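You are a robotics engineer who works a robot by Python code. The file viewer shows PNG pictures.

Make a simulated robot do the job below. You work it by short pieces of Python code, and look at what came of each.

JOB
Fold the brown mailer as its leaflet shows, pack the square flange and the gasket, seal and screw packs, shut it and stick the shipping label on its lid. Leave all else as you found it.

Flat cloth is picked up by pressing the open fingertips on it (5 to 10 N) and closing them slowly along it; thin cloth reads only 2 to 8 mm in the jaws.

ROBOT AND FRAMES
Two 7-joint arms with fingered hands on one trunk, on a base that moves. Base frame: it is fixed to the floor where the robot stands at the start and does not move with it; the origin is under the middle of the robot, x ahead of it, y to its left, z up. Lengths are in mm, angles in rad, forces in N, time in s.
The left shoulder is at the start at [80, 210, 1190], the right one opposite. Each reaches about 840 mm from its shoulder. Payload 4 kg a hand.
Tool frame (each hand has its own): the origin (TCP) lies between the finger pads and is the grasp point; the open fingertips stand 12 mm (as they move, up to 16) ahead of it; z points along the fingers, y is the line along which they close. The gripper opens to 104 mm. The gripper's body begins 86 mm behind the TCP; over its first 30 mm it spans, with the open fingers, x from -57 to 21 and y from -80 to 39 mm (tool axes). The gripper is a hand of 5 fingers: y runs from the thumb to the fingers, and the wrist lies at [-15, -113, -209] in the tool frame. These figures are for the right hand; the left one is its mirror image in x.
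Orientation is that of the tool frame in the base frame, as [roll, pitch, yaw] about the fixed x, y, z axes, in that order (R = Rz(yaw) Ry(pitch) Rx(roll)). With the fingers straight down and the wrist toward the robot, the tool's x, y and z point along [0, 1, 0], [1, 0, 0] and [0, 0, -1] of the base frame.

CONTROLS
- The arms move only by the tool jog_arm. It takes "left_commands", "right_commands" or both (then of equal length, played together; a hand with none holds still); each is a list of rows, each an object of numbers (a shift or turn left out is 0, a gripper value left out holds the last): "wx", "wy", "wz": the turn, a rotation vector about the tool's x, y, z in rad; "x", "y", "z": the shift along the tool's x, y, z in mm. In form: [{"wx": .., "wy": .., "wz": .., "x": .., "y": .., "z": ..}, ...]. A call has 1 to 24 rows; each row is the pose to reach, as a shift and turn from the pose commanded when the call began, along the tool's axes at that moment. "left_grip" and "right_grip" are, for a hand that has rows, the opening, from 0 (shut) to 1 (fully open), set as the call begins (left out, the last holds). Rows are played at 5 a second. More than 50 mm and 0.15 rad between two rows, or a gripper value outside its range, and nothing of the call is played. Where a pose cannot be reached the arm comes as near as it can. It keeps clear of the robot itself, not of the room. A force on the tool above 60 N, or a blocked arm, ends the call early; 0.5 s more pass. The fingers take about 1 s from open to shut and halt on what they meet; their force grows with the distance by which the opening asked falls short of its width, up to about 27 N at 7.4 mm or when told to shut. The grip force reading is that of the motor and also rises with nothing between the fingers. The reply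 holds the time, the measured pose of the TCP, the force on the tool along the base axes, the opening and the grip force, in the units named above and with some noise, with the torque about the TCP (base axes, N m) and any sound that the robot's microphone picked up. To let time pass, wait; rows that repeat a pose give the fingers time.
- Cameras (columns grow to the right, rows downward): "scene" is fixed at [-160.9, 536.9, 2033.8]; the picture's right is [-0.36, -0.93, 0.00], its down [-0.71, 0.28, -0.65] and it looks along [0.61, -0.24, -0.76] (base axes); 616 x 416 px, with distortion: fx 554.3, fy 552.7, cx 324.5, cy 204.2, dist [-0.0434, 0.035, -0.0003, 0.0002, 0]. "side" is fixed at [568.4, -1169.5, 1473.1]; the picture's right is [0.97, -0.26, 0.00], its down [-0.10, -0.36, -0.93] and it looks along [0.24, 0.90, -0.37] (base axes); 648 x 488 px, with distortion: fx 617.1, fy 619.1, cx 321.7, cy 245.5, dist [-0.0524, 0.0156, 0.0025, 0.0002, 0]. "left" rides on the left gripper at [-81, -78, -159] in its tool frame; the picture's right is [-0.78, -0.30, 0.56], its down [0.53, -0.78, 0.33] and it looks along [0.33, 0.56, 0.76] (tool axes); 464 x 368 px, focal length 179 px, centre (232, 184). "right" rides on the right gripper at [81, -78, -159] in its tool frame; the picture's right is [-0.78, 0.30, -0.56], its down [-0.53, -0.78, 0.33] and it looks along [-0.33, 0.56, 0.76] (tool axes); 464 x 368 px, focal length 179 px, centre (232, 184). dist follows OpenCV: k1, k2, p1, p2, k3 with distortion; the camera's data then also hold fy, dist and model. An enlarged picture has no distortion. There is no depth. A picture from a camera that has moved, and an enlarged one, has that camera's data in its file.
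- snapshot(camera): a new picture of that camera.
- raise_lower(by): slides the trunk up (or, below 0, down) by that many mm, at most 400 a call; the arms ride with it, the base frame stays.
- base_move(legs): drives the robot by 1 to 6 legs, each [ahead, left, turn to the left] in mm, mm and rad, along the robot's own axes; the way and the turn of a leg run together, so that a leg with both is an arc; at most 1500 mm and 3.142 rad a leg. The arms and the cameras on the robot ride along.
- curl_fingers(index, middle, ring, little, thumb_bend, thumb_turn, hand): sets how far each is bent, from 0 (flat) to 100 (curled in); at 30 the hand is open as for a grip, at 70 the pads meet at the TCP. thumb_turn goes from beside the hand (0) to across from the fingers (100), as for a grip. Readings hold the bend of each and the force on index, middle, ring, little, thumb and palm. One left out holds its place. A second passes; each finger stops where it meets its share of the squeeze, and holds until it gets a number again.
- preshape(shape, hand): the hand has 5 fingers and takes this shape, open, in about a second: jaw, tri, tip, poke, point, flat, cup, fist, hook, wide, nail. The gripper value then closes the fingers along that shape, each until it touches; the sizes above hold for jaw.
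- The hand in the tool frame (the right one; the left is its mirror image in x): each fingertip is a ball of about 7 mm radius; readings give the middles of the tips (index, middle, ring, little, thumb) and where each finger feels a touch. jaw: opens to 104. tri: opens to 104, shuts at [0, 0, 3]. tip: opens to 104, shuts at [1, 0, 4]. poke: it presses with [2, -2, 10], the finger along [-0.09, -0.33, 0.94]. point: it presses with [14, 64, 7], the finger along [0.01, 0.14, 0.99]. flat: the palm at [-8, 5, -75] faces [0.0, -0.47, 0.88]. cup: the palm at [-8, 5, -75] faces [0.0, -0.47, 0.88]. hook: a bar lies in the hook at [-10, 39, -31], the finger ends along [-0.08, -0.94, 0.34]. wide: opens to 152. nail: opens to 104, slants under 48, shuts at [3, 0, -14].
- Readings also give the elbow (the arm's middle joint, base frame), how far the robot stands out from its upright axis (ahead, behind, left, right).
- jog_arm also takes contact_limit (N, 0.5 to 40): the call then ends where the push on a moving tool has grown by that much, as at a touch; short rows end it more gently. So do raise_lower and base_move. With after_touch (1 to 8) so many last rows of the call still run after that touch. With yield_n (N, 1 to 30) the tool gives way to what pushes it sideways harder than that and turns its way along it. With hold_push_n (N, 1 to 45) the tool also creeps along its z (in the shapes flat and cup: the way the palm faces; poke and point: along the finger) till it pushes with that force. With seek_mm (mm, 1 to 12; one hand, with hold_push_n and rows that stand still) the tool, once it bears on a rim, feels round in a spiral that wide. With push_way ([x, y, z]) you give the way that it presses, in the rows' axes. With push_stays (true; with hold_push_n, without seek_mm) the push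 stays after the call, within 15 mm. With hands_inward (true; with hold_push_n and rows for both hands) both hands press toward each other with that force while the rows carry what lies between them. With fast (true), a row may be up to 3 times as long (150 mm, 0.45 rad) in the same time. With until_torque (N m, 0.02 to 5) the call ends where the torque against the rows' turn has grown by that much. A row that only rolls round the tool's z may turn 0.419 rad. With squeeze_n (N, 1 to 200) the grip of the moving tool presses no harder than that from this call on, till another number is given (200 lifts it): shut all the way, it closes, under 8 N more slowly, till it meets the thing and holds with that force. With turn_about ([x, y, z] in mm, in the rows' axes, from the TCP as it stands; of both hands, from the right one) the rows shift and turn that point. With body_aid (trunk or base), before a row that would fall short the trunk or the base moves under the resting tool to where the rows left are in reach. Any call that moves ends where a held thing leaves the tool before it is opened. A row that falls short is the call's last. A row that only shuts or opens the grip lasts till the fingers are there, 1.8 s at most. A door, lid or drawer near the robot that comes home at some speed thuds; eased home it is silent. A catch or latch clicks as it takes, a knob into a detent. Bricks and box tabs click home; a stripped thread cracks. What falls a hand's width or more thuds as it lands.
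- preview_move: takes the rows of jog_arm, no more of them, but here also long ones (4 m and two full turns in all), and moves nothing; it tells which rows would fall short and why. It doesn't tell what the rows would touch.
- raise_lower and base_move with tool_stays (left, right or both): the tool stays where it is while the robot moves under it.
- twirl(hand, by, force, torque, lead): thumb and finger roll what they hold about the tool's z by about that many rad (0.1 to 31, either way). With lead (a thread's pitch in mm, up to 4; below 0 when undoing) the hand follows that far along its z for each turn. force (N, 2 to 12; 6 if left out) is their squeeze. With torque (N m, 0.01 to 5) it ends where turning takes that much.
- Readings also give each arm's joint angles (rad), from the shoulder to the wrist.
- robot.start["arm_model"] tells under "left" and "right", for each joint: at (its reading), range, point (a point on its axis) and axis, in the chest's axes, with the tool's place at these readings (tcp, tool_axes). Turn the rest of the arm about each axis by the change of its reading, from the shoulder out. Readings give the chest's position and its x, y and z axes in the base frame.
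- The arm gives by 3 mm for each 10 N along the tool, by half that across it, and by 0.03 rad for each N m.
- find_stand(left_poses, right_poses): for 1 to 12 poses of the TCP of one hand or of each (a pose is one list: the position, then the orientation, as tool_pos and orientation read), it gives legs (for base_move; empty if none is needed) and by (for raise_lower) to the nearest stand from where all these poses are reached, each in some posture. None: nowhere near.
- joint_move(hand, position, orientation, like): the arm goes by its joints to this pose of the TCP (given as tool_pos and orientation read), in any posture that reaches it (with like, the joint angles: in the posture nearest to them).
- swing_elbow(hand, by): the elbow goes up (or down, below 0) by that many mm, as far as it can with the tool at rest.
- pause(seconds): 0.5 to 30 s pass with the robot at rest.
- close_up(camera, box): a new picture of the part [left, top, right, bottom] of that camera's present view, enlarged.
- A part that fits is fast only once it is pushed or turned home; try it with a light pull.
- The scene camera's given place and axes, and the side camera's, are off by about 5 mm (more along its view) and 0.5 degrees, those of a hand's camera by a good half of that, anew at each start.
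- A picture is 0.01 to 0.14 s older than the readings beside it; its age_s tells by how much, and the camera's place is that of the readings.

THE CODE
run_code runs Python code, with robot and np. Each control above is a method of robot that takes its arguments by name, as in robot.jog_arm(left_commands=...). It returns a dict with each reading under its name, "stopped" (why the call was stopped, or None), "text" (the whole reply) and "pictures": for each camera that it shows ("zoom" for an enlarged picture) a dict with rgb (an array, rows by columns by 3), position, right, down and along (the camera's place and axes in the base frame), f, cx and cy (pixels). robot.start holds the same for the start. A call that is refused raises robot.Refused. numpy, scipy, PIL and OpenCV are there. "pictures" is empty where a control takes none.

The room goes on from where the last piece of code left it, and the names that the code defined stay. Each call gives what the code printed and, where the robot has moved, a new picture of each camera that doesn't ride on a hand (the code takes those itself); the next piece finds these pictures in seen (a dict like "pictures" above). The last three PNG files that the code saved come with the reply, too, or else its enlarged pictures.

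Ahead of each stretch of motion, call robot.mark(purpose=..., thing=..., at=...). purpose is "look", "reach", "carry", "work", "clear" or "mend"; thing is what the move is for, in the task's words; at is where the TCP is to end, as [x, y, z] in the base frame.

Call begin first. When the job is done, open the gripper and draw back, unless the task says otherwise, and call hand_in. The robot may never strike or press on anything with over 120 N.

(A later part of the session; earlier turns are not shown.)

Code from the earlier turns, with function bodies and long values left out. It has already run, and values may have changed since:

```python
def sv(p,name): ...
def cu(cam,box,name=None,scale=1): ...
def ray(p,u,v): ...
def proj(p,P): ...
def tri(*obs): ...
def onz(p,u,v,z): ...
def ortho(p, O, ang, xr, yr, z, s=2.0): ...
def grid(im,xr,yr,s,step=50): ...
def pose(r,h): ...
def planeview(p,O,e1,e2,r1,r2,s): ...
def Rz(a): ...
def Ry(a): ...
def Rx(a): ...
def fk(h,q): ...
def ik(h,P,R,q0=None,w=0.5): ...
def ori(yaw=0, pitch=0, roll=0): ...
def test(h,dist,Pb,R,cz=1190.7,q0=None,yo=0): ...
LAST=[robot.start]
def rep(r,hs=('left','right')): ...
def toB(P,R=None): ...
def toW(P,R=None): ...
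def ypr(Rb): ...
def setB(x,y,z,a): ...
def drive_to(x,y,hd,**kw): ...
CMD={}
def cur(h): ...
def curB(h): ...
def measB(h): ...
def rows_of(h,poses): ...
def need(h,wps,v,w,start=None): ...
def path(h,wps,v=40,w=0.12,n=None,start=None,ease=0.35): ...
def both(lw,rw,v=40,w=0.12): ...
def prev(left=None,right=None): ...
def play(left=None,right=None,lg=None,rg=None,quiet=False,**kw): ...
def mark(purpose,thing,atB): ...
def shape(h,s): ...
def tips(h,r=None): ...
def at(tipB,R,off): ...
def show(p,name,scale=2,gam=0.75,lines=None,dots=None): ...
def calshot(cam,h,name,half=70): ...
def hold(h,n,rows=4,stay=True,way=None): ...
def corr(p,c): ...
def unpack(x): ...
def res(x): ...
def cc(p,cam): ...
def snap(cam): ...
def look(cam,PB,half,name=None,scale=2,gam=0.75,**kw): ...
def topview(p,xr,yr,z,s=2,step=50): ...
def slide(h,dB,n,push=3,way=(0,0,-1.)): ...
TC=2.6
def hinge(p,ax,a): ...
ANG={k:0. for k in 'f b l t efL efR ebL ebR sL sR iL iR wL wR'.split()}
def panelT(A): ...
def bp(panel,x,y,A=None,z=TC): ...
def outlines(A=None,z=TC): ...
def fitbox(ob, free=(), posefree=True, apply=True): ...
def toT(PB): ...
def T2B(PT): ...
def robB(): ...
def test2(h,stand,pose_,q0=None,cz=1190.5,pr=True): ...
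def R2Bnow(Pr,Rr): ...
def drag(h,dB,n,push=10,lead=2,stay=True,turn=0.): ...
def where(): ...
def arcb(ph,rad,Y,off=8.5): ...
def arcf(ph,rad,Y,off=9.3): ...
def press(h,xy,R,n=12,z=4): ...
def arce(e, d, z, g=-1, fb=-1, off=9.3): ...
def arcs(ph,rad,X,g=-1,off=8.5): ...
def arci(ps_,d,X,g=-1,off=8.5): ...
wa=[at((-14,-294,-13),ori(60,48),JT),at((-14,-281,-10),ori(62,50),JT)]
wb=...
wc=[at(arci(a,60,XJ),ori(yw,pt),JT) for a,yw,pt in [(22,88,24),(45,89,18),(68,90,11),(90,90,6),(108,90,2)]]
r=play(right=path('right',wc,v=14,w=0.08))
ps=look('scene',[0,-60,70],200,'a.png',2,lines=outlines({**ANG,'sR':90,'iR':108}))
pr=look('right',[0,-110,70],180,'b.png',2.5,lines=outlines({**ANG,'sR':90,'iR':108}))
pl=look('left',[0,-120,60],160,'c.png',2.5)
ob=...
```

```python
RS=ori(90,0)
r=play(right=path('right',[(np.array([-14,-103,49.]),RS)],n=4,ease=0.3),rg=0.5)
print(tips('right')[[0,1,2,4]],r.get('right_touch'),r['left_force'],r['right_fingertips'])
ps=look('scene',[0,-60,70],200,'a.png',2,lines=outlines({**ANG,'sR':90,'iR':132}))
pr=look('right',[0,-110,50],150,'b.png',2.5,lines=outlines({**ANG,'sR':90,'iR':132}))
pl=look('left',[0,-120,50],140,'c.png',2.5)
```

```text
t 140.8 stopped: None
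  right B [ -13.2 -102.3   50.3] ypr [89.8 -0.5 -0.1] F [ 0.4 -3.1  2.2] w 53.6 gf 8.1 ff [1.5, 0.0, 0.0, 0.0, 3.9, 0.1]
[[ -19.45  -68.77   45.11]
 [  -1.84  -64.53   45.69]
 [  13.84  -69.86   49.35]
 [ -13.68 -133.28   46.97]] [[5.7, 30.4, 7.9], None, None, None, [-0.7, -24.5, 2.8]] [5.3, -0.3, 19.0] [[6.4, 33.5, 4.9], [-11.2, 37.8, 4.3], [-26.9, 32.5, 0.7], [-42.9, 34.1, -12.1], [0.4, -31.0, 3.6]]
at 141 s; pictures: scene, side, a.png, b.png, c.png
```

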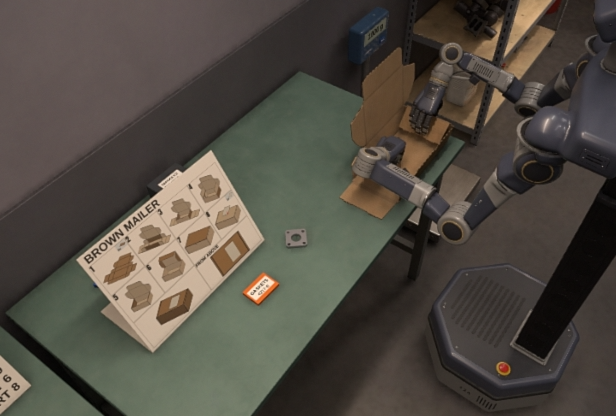

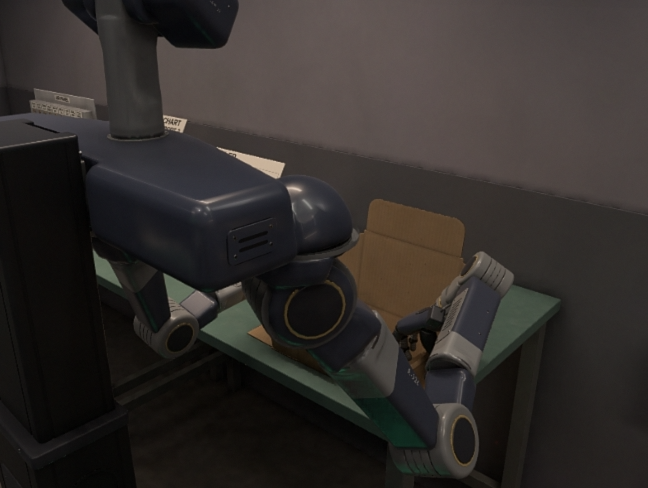

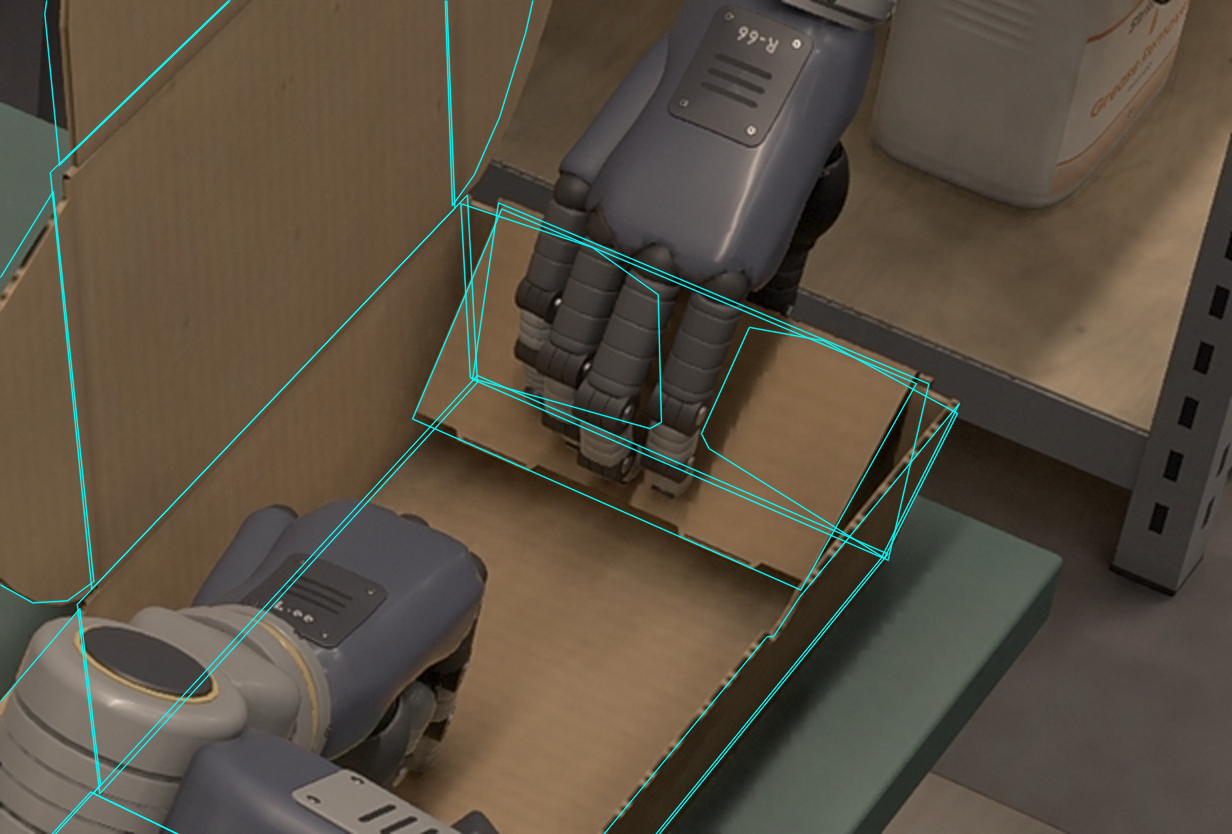

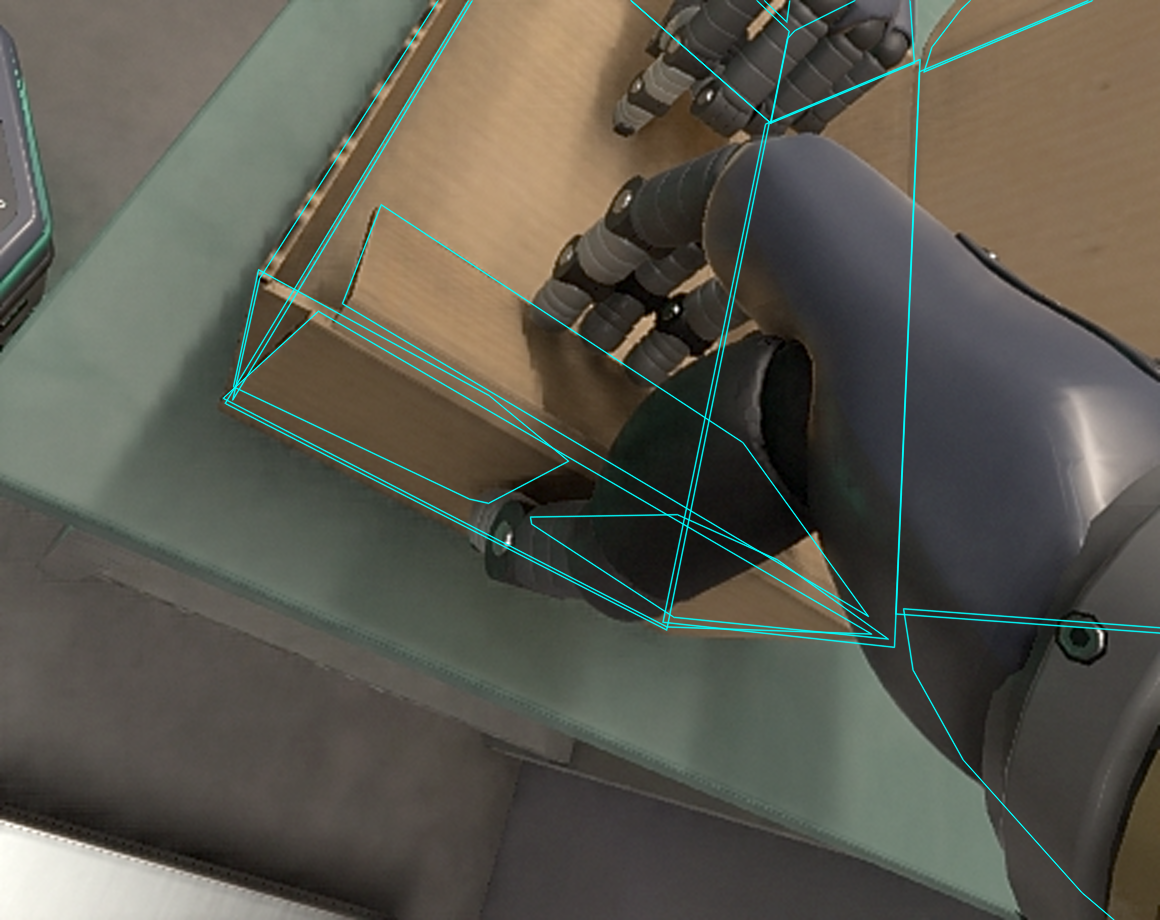

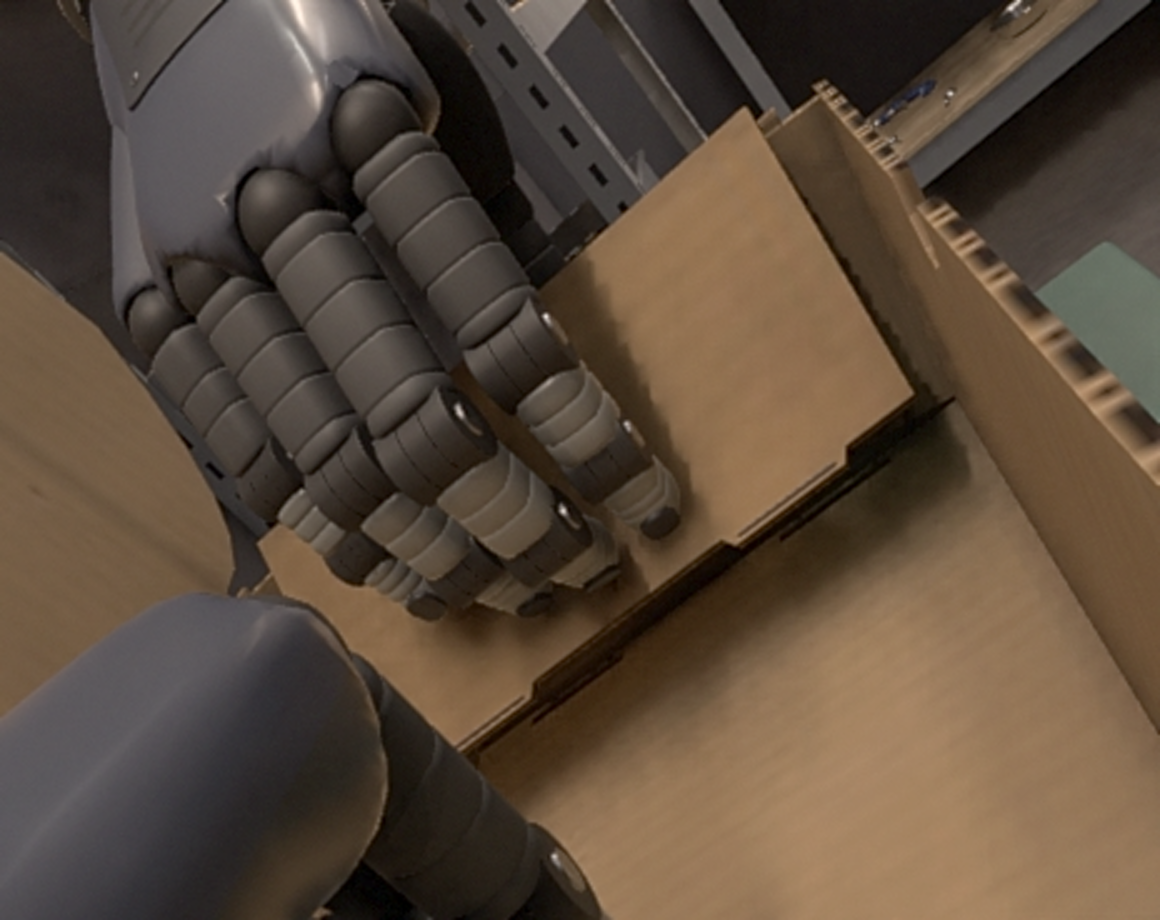

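```python
pp=[(np.array([-14,-113,39.]),RS),(np.array([-14,-121,29.]),RS),(np.array([-14,-122.5,25.]),RS),(np.array([-14,-122.5,25.]),RS),(np.array([-14,-122.5,25.]),RS)]
r=play(right=pp,rg=0.0,squeeze_n=22)
print(r['text'][:200],[k for k in r if 'sound' in k or 'hear' in k])
print(tips('right')[[0,1,2,4]],r.get('right_touch'),r['left_force'],r['right_fingertips'])
ps=look('scene',[0,-60,70],200,'a.png',2,lines=outlines({**ANG,'sR':90,'iR':180}))
pr=look('right',[0,-110,50],150,'b.png',2.5,lines=outlines({**ANG,'sR':90,'iR':180}))
pl=look('left',[0,-120,40],140,'c.png',2.5)
```

```text
off right 16.4 0.028
t 142.8 stopped: None
  right B [ -13.  -114.9   39.5] ypr [90.1  1.3 -1. ] F [ 4.   7.4 26.5] w 42.4 gf 16.2 ff [15.0, 8.6, 3.6, 0.0, 12.3, 0.1]
time_s: 142.8
left_tool_pos: [906.2, -142.1, 812.9]
left_orientation: [2.694, 0.002, 0.615]
left_force: [-1.8, -3.6, 20.9]
left_mean force: [5.61, -0.58, 19.59]
left_still pressing with: 18
left_torqu []
[[ -18.9   -84.57   36.69]
 [  -1.52  -82.16   37.84]
 [  14.24  -84.49   40.55]
 [ -12.95 -133.59   37.48]] [[4.9, 27.7, 6.6], [-12.9, 29.4, 9.6], [-27.1, 25.7, 2.9], None, [0.0, -12.8, 0.6]] [-1.8, -3.6, 20.9] [[5.9, 30.3, 3.4], [-11.5, 32.7, 2.6], [-27.3, 30.4, 0.1], [-42.3, 28.4, -12.1], [0.0, -18.7, 1.6]]
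at 143 s; pictures: scene, side, a.png, b.png, c.png
```

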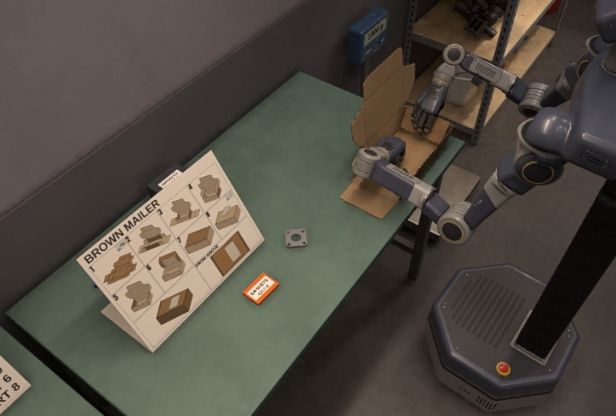

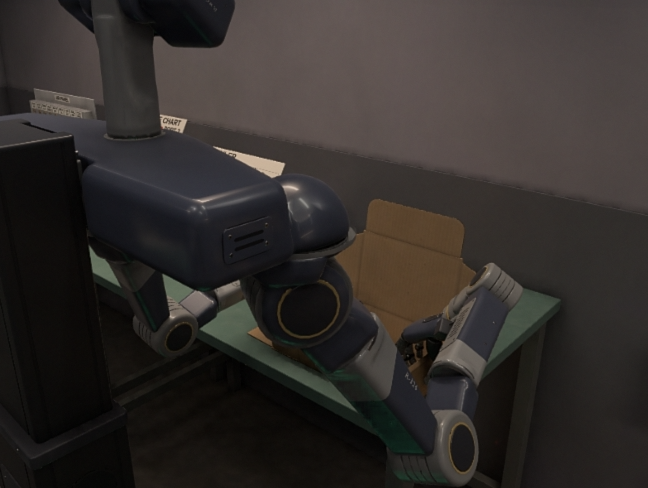

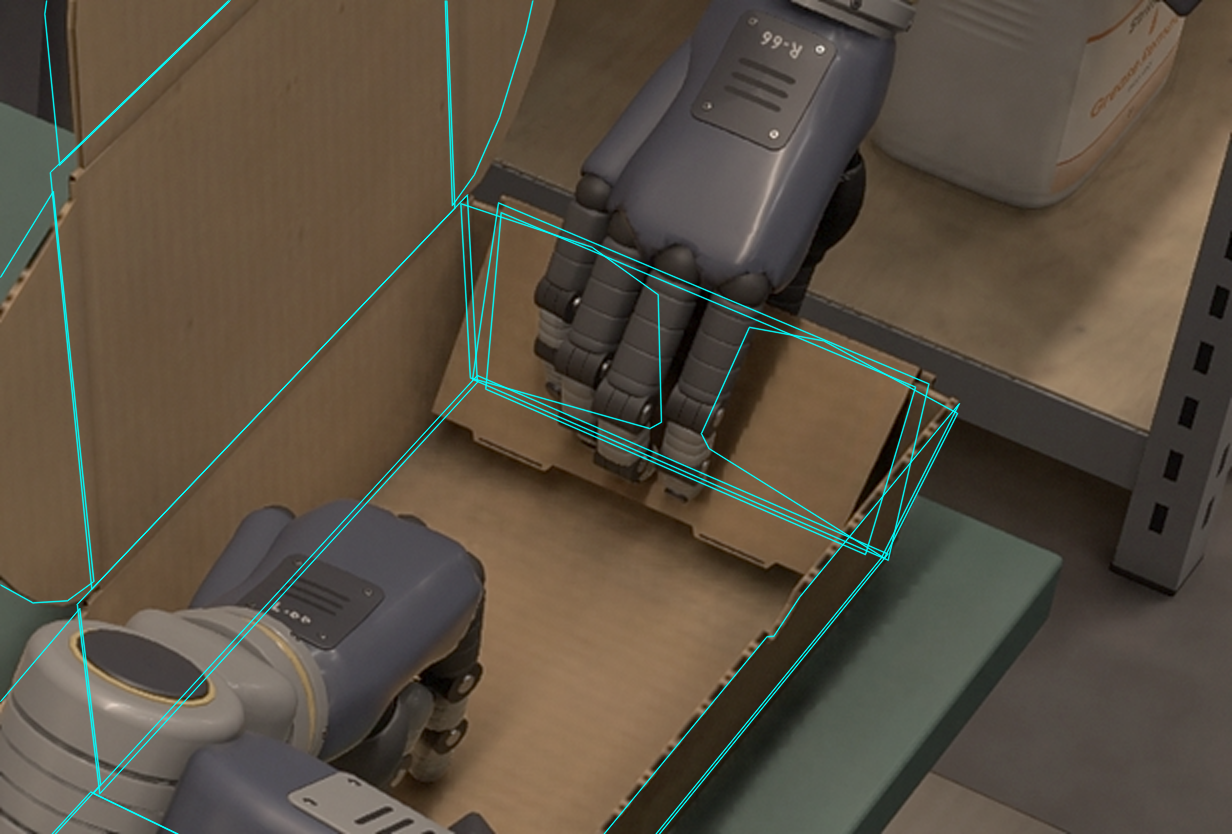

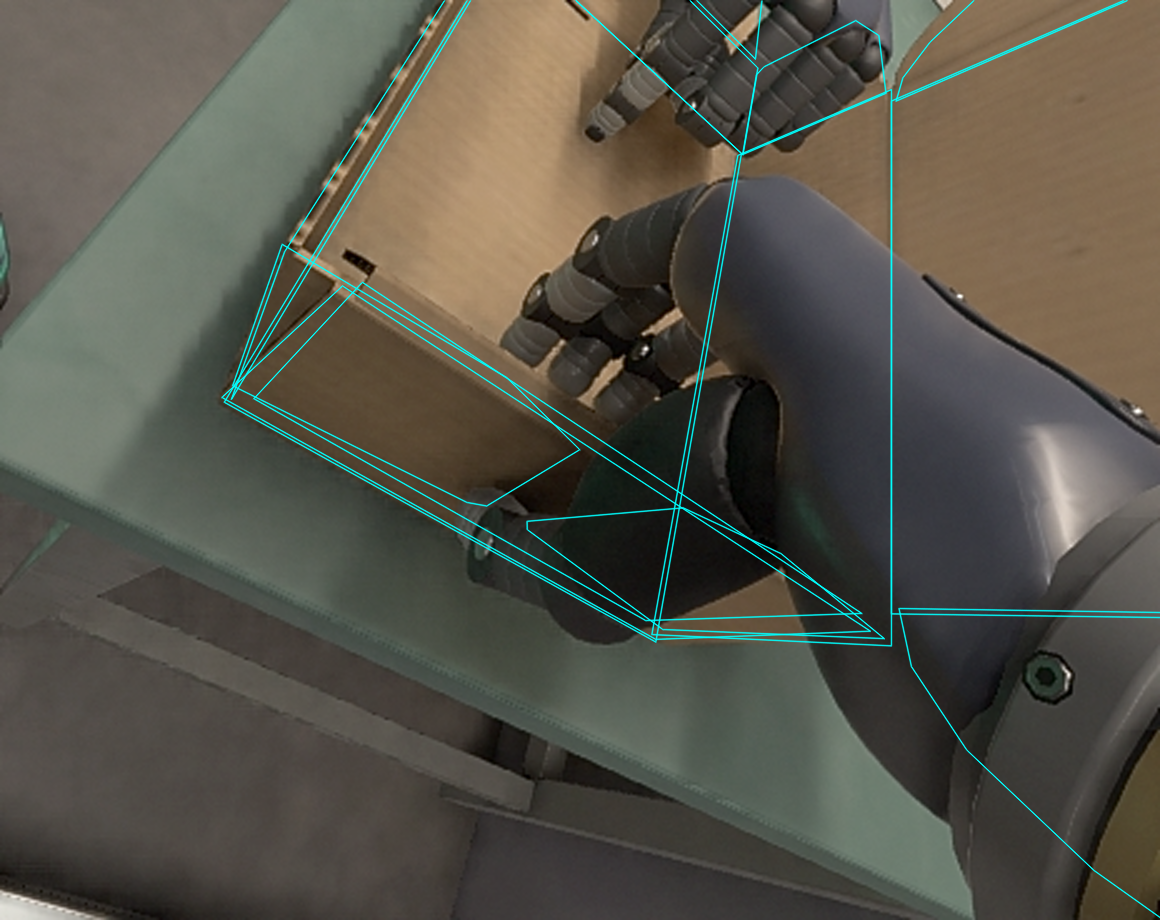

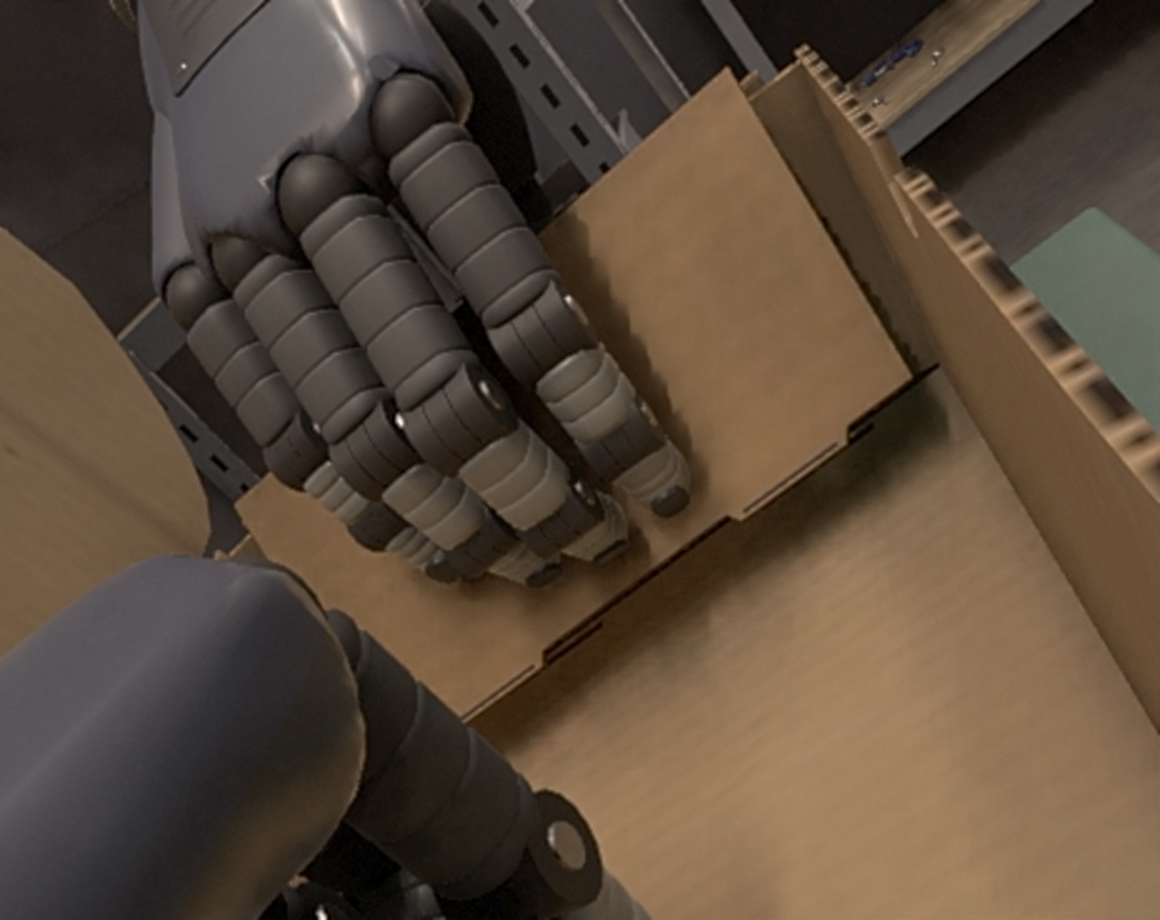

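```python
pa=look('left',[-72,-122,70],40,'a.png',2.5)
pb=look('right',[-72,-122,70],40,'b.png',2.5)
pc=look('scene',[-70,-122,65],60,'c.png',2)
mark('mend','brown mailer right side wall',[-14,-103,52])
r=play(right=path('right',[(np.array([-14,-110,56.]),RS)],n=2,ease=0),rg=0.5)
CMD['right']=None
print(tips('right')[[0,1,2,4]],r.get('right_touch'))
```

```text
off right 14.4 0.027
t 143.7 stopped: None
  right B [ -14.6 -117.2   43.5] ypr [89.9 -1.2  0.9] F [0.9 1.2 2.6] w 49.8 gf 0.0 ff [1.0, 0.5, 0.7, 0.1, 0.0, 0.0]
[[ -20.74  -80.39   39.1 ]
 [  -3.12  -80.3    39.92]
 [  13.81  -82.77   42.3 ]
 [ -15.46 -139.21   43.79]] [[6.6, 32.0, 7.1], [-11.8, 31.5, 7.9], [-27.5, 29.5, 3.5], None, None]
at 144 s; pictures: scene, side, a.png, b.png, c.png
```

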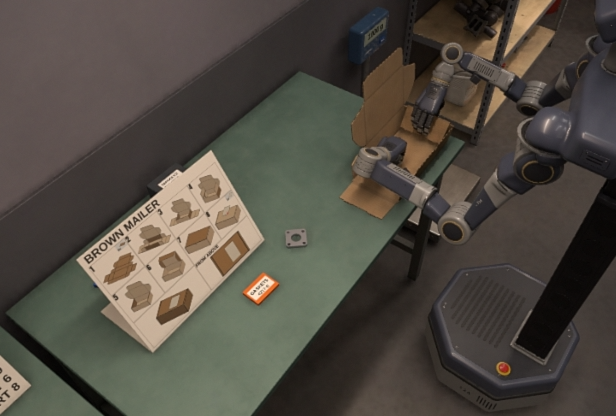

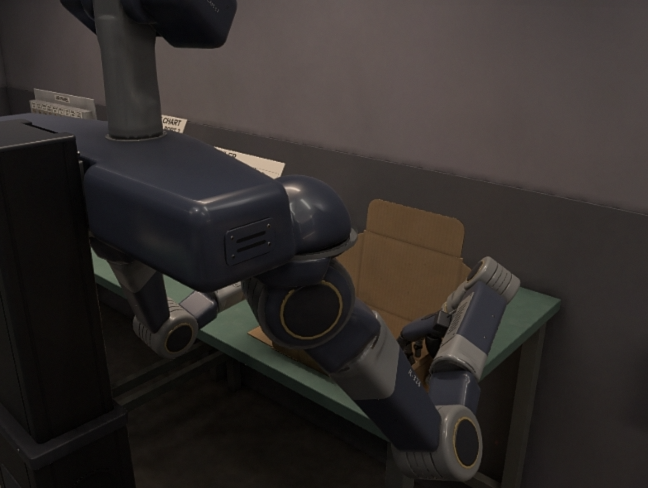

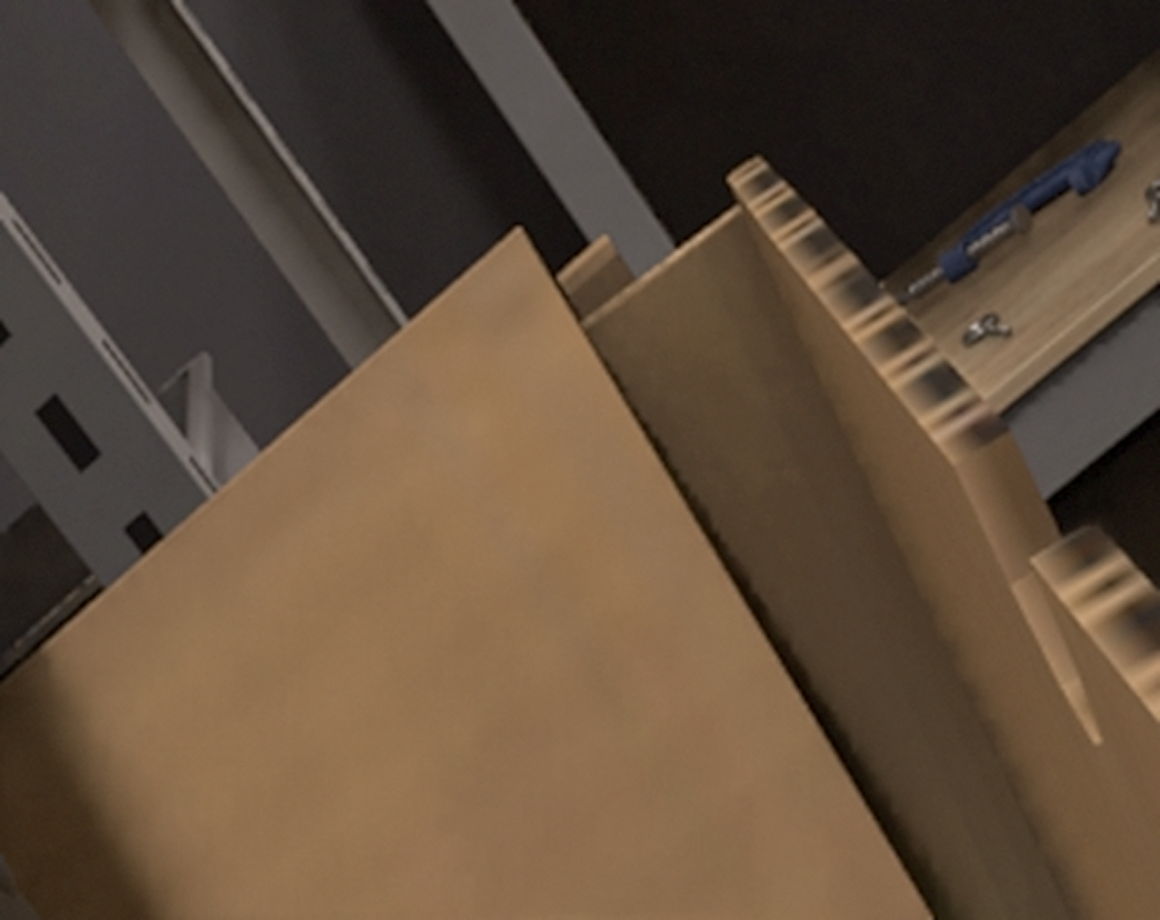

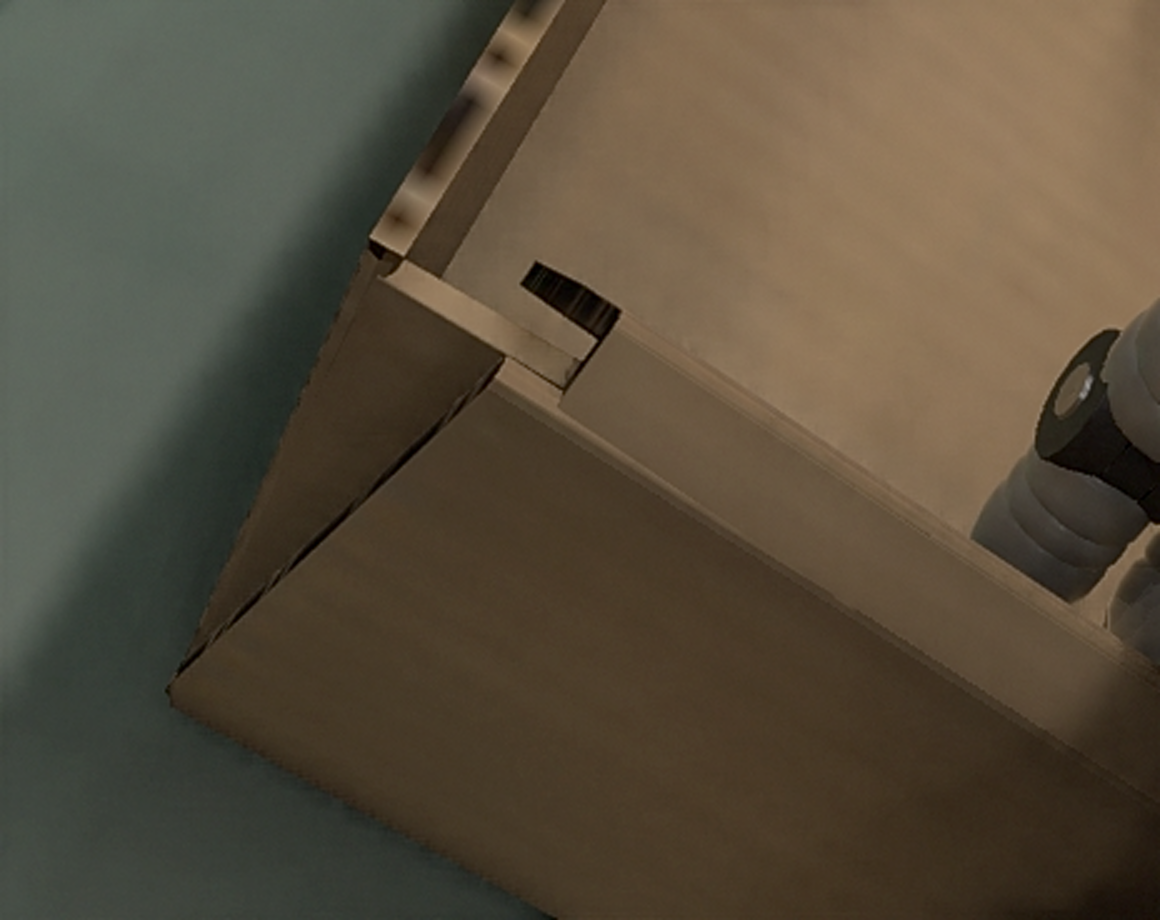

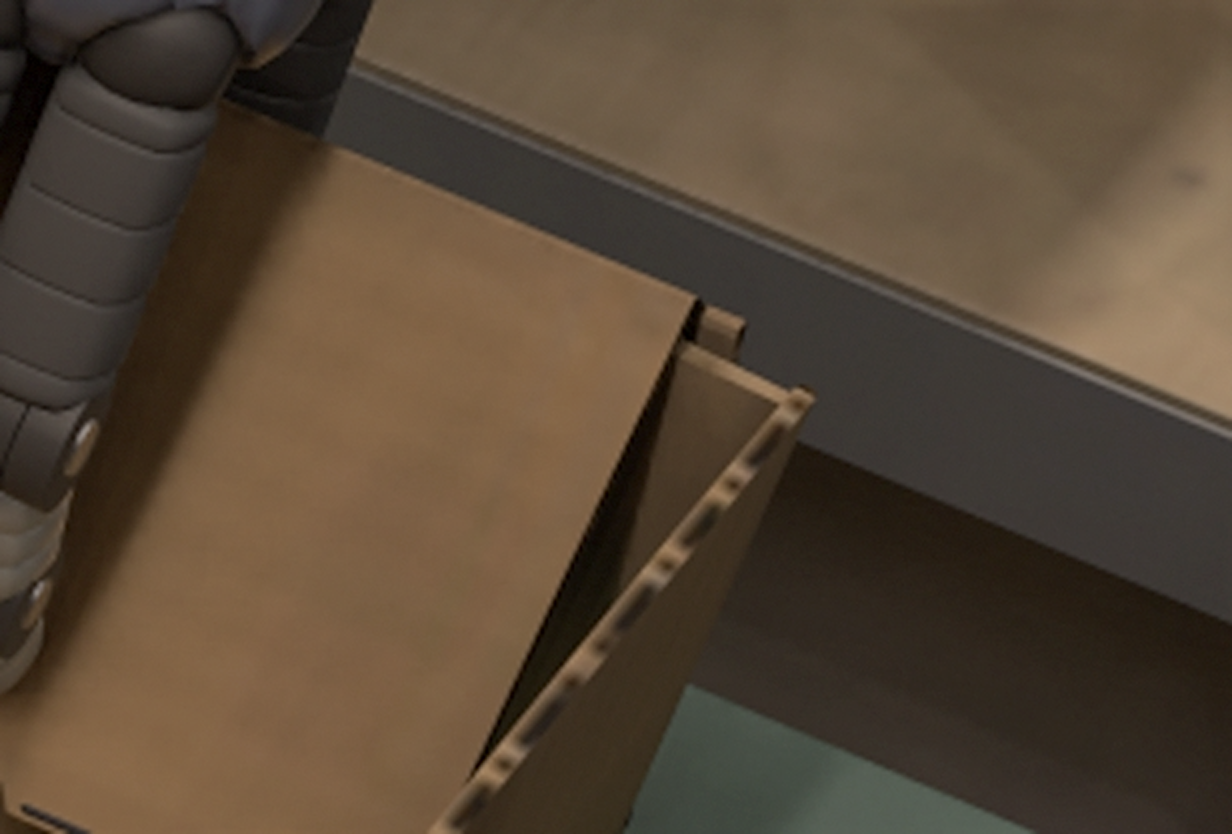

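```python
THL=np.array([0,-33.6,-12.])
RLf=ori(-22,35)
P,R=measB('left')
w=[(P+[-5,5,55],ori(-80,26)),(np.array([-45,70,122.]),ori(-55,30)),(np.array([-95,35,125.]),RLf)]
pp=path('left',w,v=38,w=0.13)
r=prev(left=pp)
mark('mend','brown mailer front wall',at((-88,35,58),RLf,THL)[0])
r=play(left=pp);CMD['left']=None
shape('left','nail')
ps=look('scene',[0,-30,60],230,'a.png',2,lines=outlines({**ANG,'sR':90,'iR':145}))
pl=look('left',[-40,-60,50],200,'b.png',2.5)
print(LAST[0]['right_finger forces'])
```

```text
preview: every row is in reach
left fingertips at the last pose, as now bent (base frame): [[834.0, -213.0, 913.0], [807.0, -207.0, 953.0], [797.0, -192.0, 958.0], [790.0, -182.0, 962.0], [814.0, -220.0, 948.0]]
t 146.4 stopped: None
  left B [-95.   35.1 116.4] ypr [-22.2  34.7   0.9] F [ 0.1 -0.8 -0.7] w 0.0 gf 0.1 ff [0.0, 0.0, 0.1, 0.0, 0.0, 0.0]
left nail [[0.1, 54.9, 3.1], [9.2, -4.1, -46.5], [24.7, -7.4, -54.9], [37.6, -9.0, -61.2], [-0.3, -56.2, 3.1]] [32.0, 93.0, 95.0, 96.0, 33.0, 97.0] 95.9
[0.2, 0.9, 0.0, 0.0, 1.8, 0.0]
at 150 s; pictures: scene, side, a.png, b.png
```

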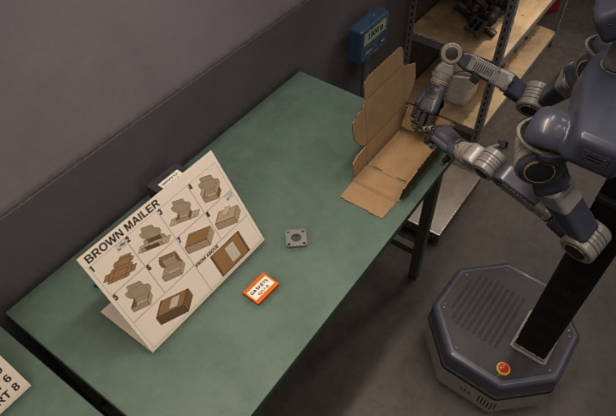

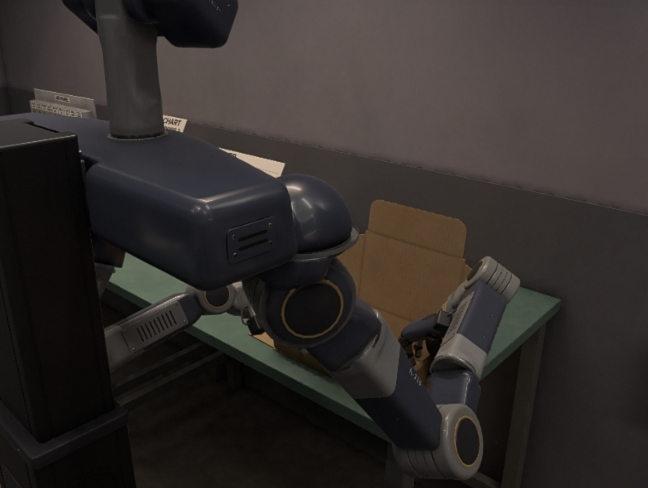

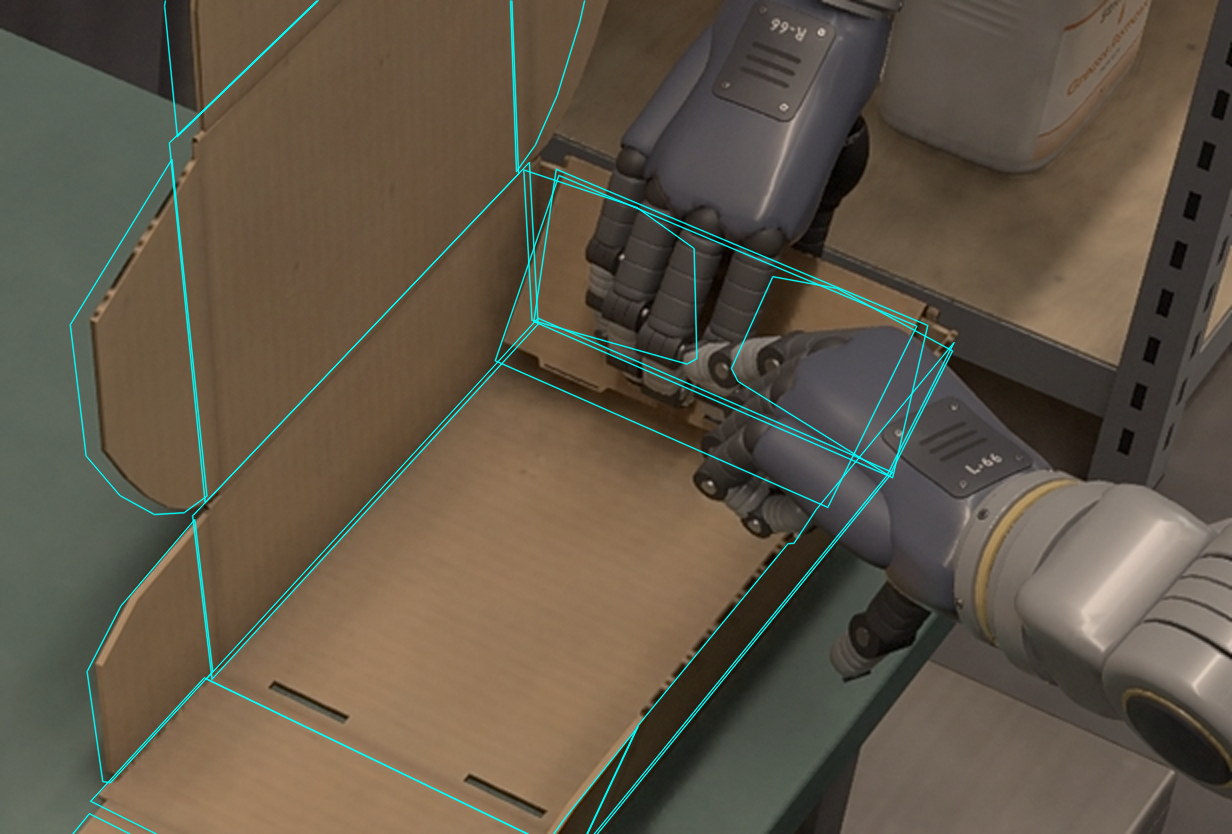

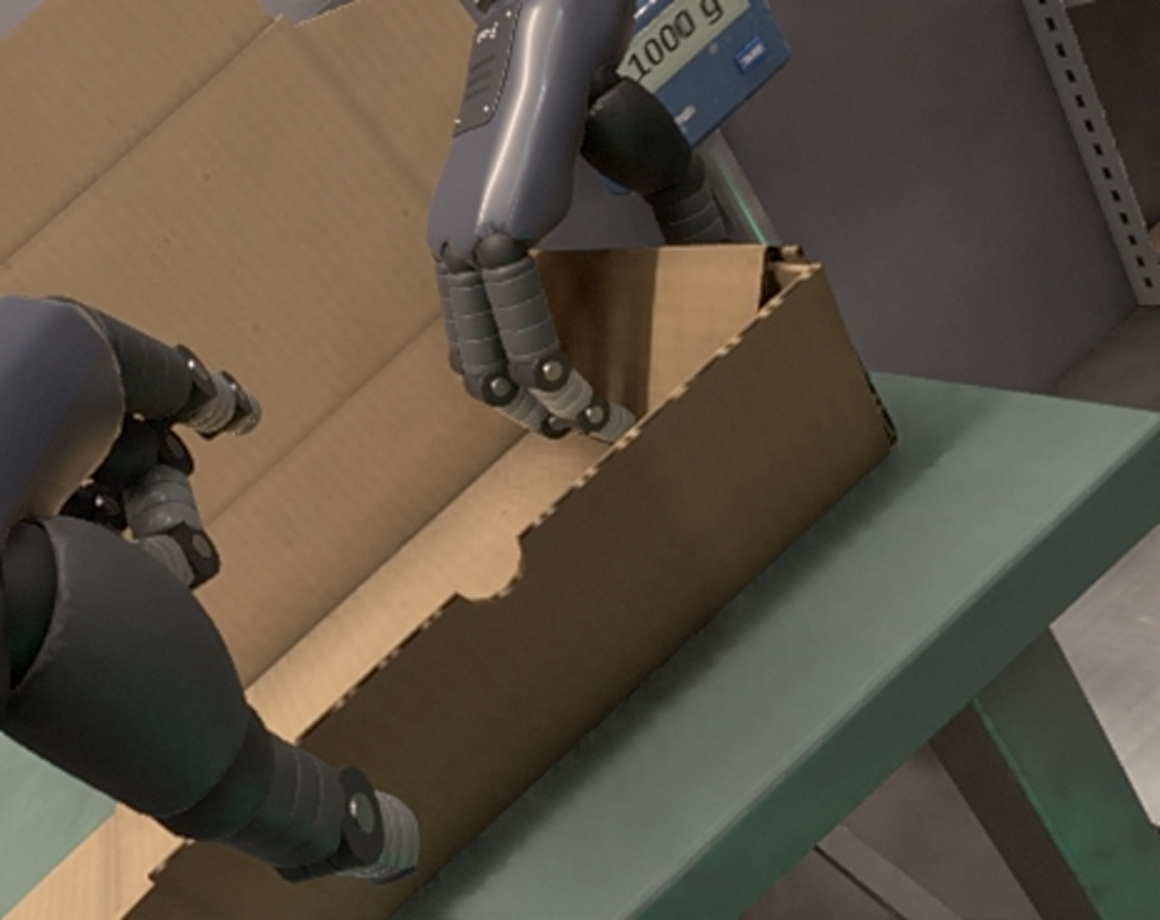

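```python
ob=[(ps,2,'base',-41.8,119.2,TC,505,795),(ps,2,'base',41.8,119.2,TC,309,702),(ps,2,'wL',279.5,181.6,0,92,320),(ps,2,'l',311,114.5,TC/2,196,135),(ps,2,'ebL',138,196.5,TC,104,664),(ps,2,'f',-155.4,-123,TC/2,954,333),(ps,2,'f',-155.4,123,TC/2,643,714),(ps,2,'sR',-80,-202.5,TC/2,936,312),(ps,2,'iR',73,-283.6,0,505,343),
(pl,2.5,'f',-155.4,-123,0,821,267),(pl,2.5,'f',-155.4,11,0,456,598),(pl,2.5,'f',-155.4,-11,0,524,539),(pl,2.5,'f',-155.4,123,0,153,879),(pl,2.5,'sR',-80,-202.5,TC/2,800,249),(pl,2.5,'base',-80,-125,0,894,446)]
ANG.update(sR=89,iR=145,efR=91,ebR=91)
fitbox(ob,['f','b','l','sR','iR'])
print(tips('right')[[0,1,2,4]])
w=[at((-108,32,60),RLf,THL)]
r=play(left=path('left',w,v=22),lg=0.5)
print(r['left_fingertips'][4],tips('left')[4])
w=[at((-87,30,60),RLf,THL)]
r=play(left=path('left',w,v=4,ease=0),contact_limit=3)
print(tips('left')[4],r.get('left_touch'),r['right_finger forces'])
ps=look('scene',[0,-30,60],230,'a.png',2,lines=outlines({**ANG,'f':90}))
pr=look('right',[-40,-100,50],150,'b.png',2.5,lines=outlines({**ANG,'f':90}))
```

```text
shift [ 0.63 -6.07] turn 0.27 {'f': np.float64(81.8), 'b': np.float64(82.9), 'l': np.float64(-0.6), 'sR': np.float64(87.4), 'iR': np.float64(150.3)} res [0.4 0.7 0.1 1.4 0.4 1.4 1.  1.7 1.5 0.3 1.9 0.9 0.5 0.4 1.3]
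[[ -20.64  -78.35   35.39]
 [  -4.12  -79.62   36.51]
 [  12.54  -77.96   39.05]
 [ -16.04 -135.02   38.59]]
t 154.1 stopped: None
  left B [-75.2  18.7  70.5] ypr [-22.1  35.1   0. ] F [ 0.4  0.  -0.3] w 51.6 gf 0.0 ff [0.0, 0.0, 0.0, 0.0, 0.0, 0.0]
[-1.1, -33.7, -12.2] [-107.67   30.74   61.1 ]
t 155.8 stopped: None
  left B [-53.8  18.7  71.1] ypr [-22.   35.1   0. ] F [-0.2  0.4  0.3] w 52.4 gf 0.0 ff [0.0, 0.0, 0.1, 0.1, 0.9, 0.1]
[-86.26  30.61  61.7 ] [None, None, None, None, [3.2, -29.6, -2.8]] [0.3, 0.7, 0.0, 0.0, 1.0, 0.0]
at 156 s; pictures: scene, side, a.png, b.png
```

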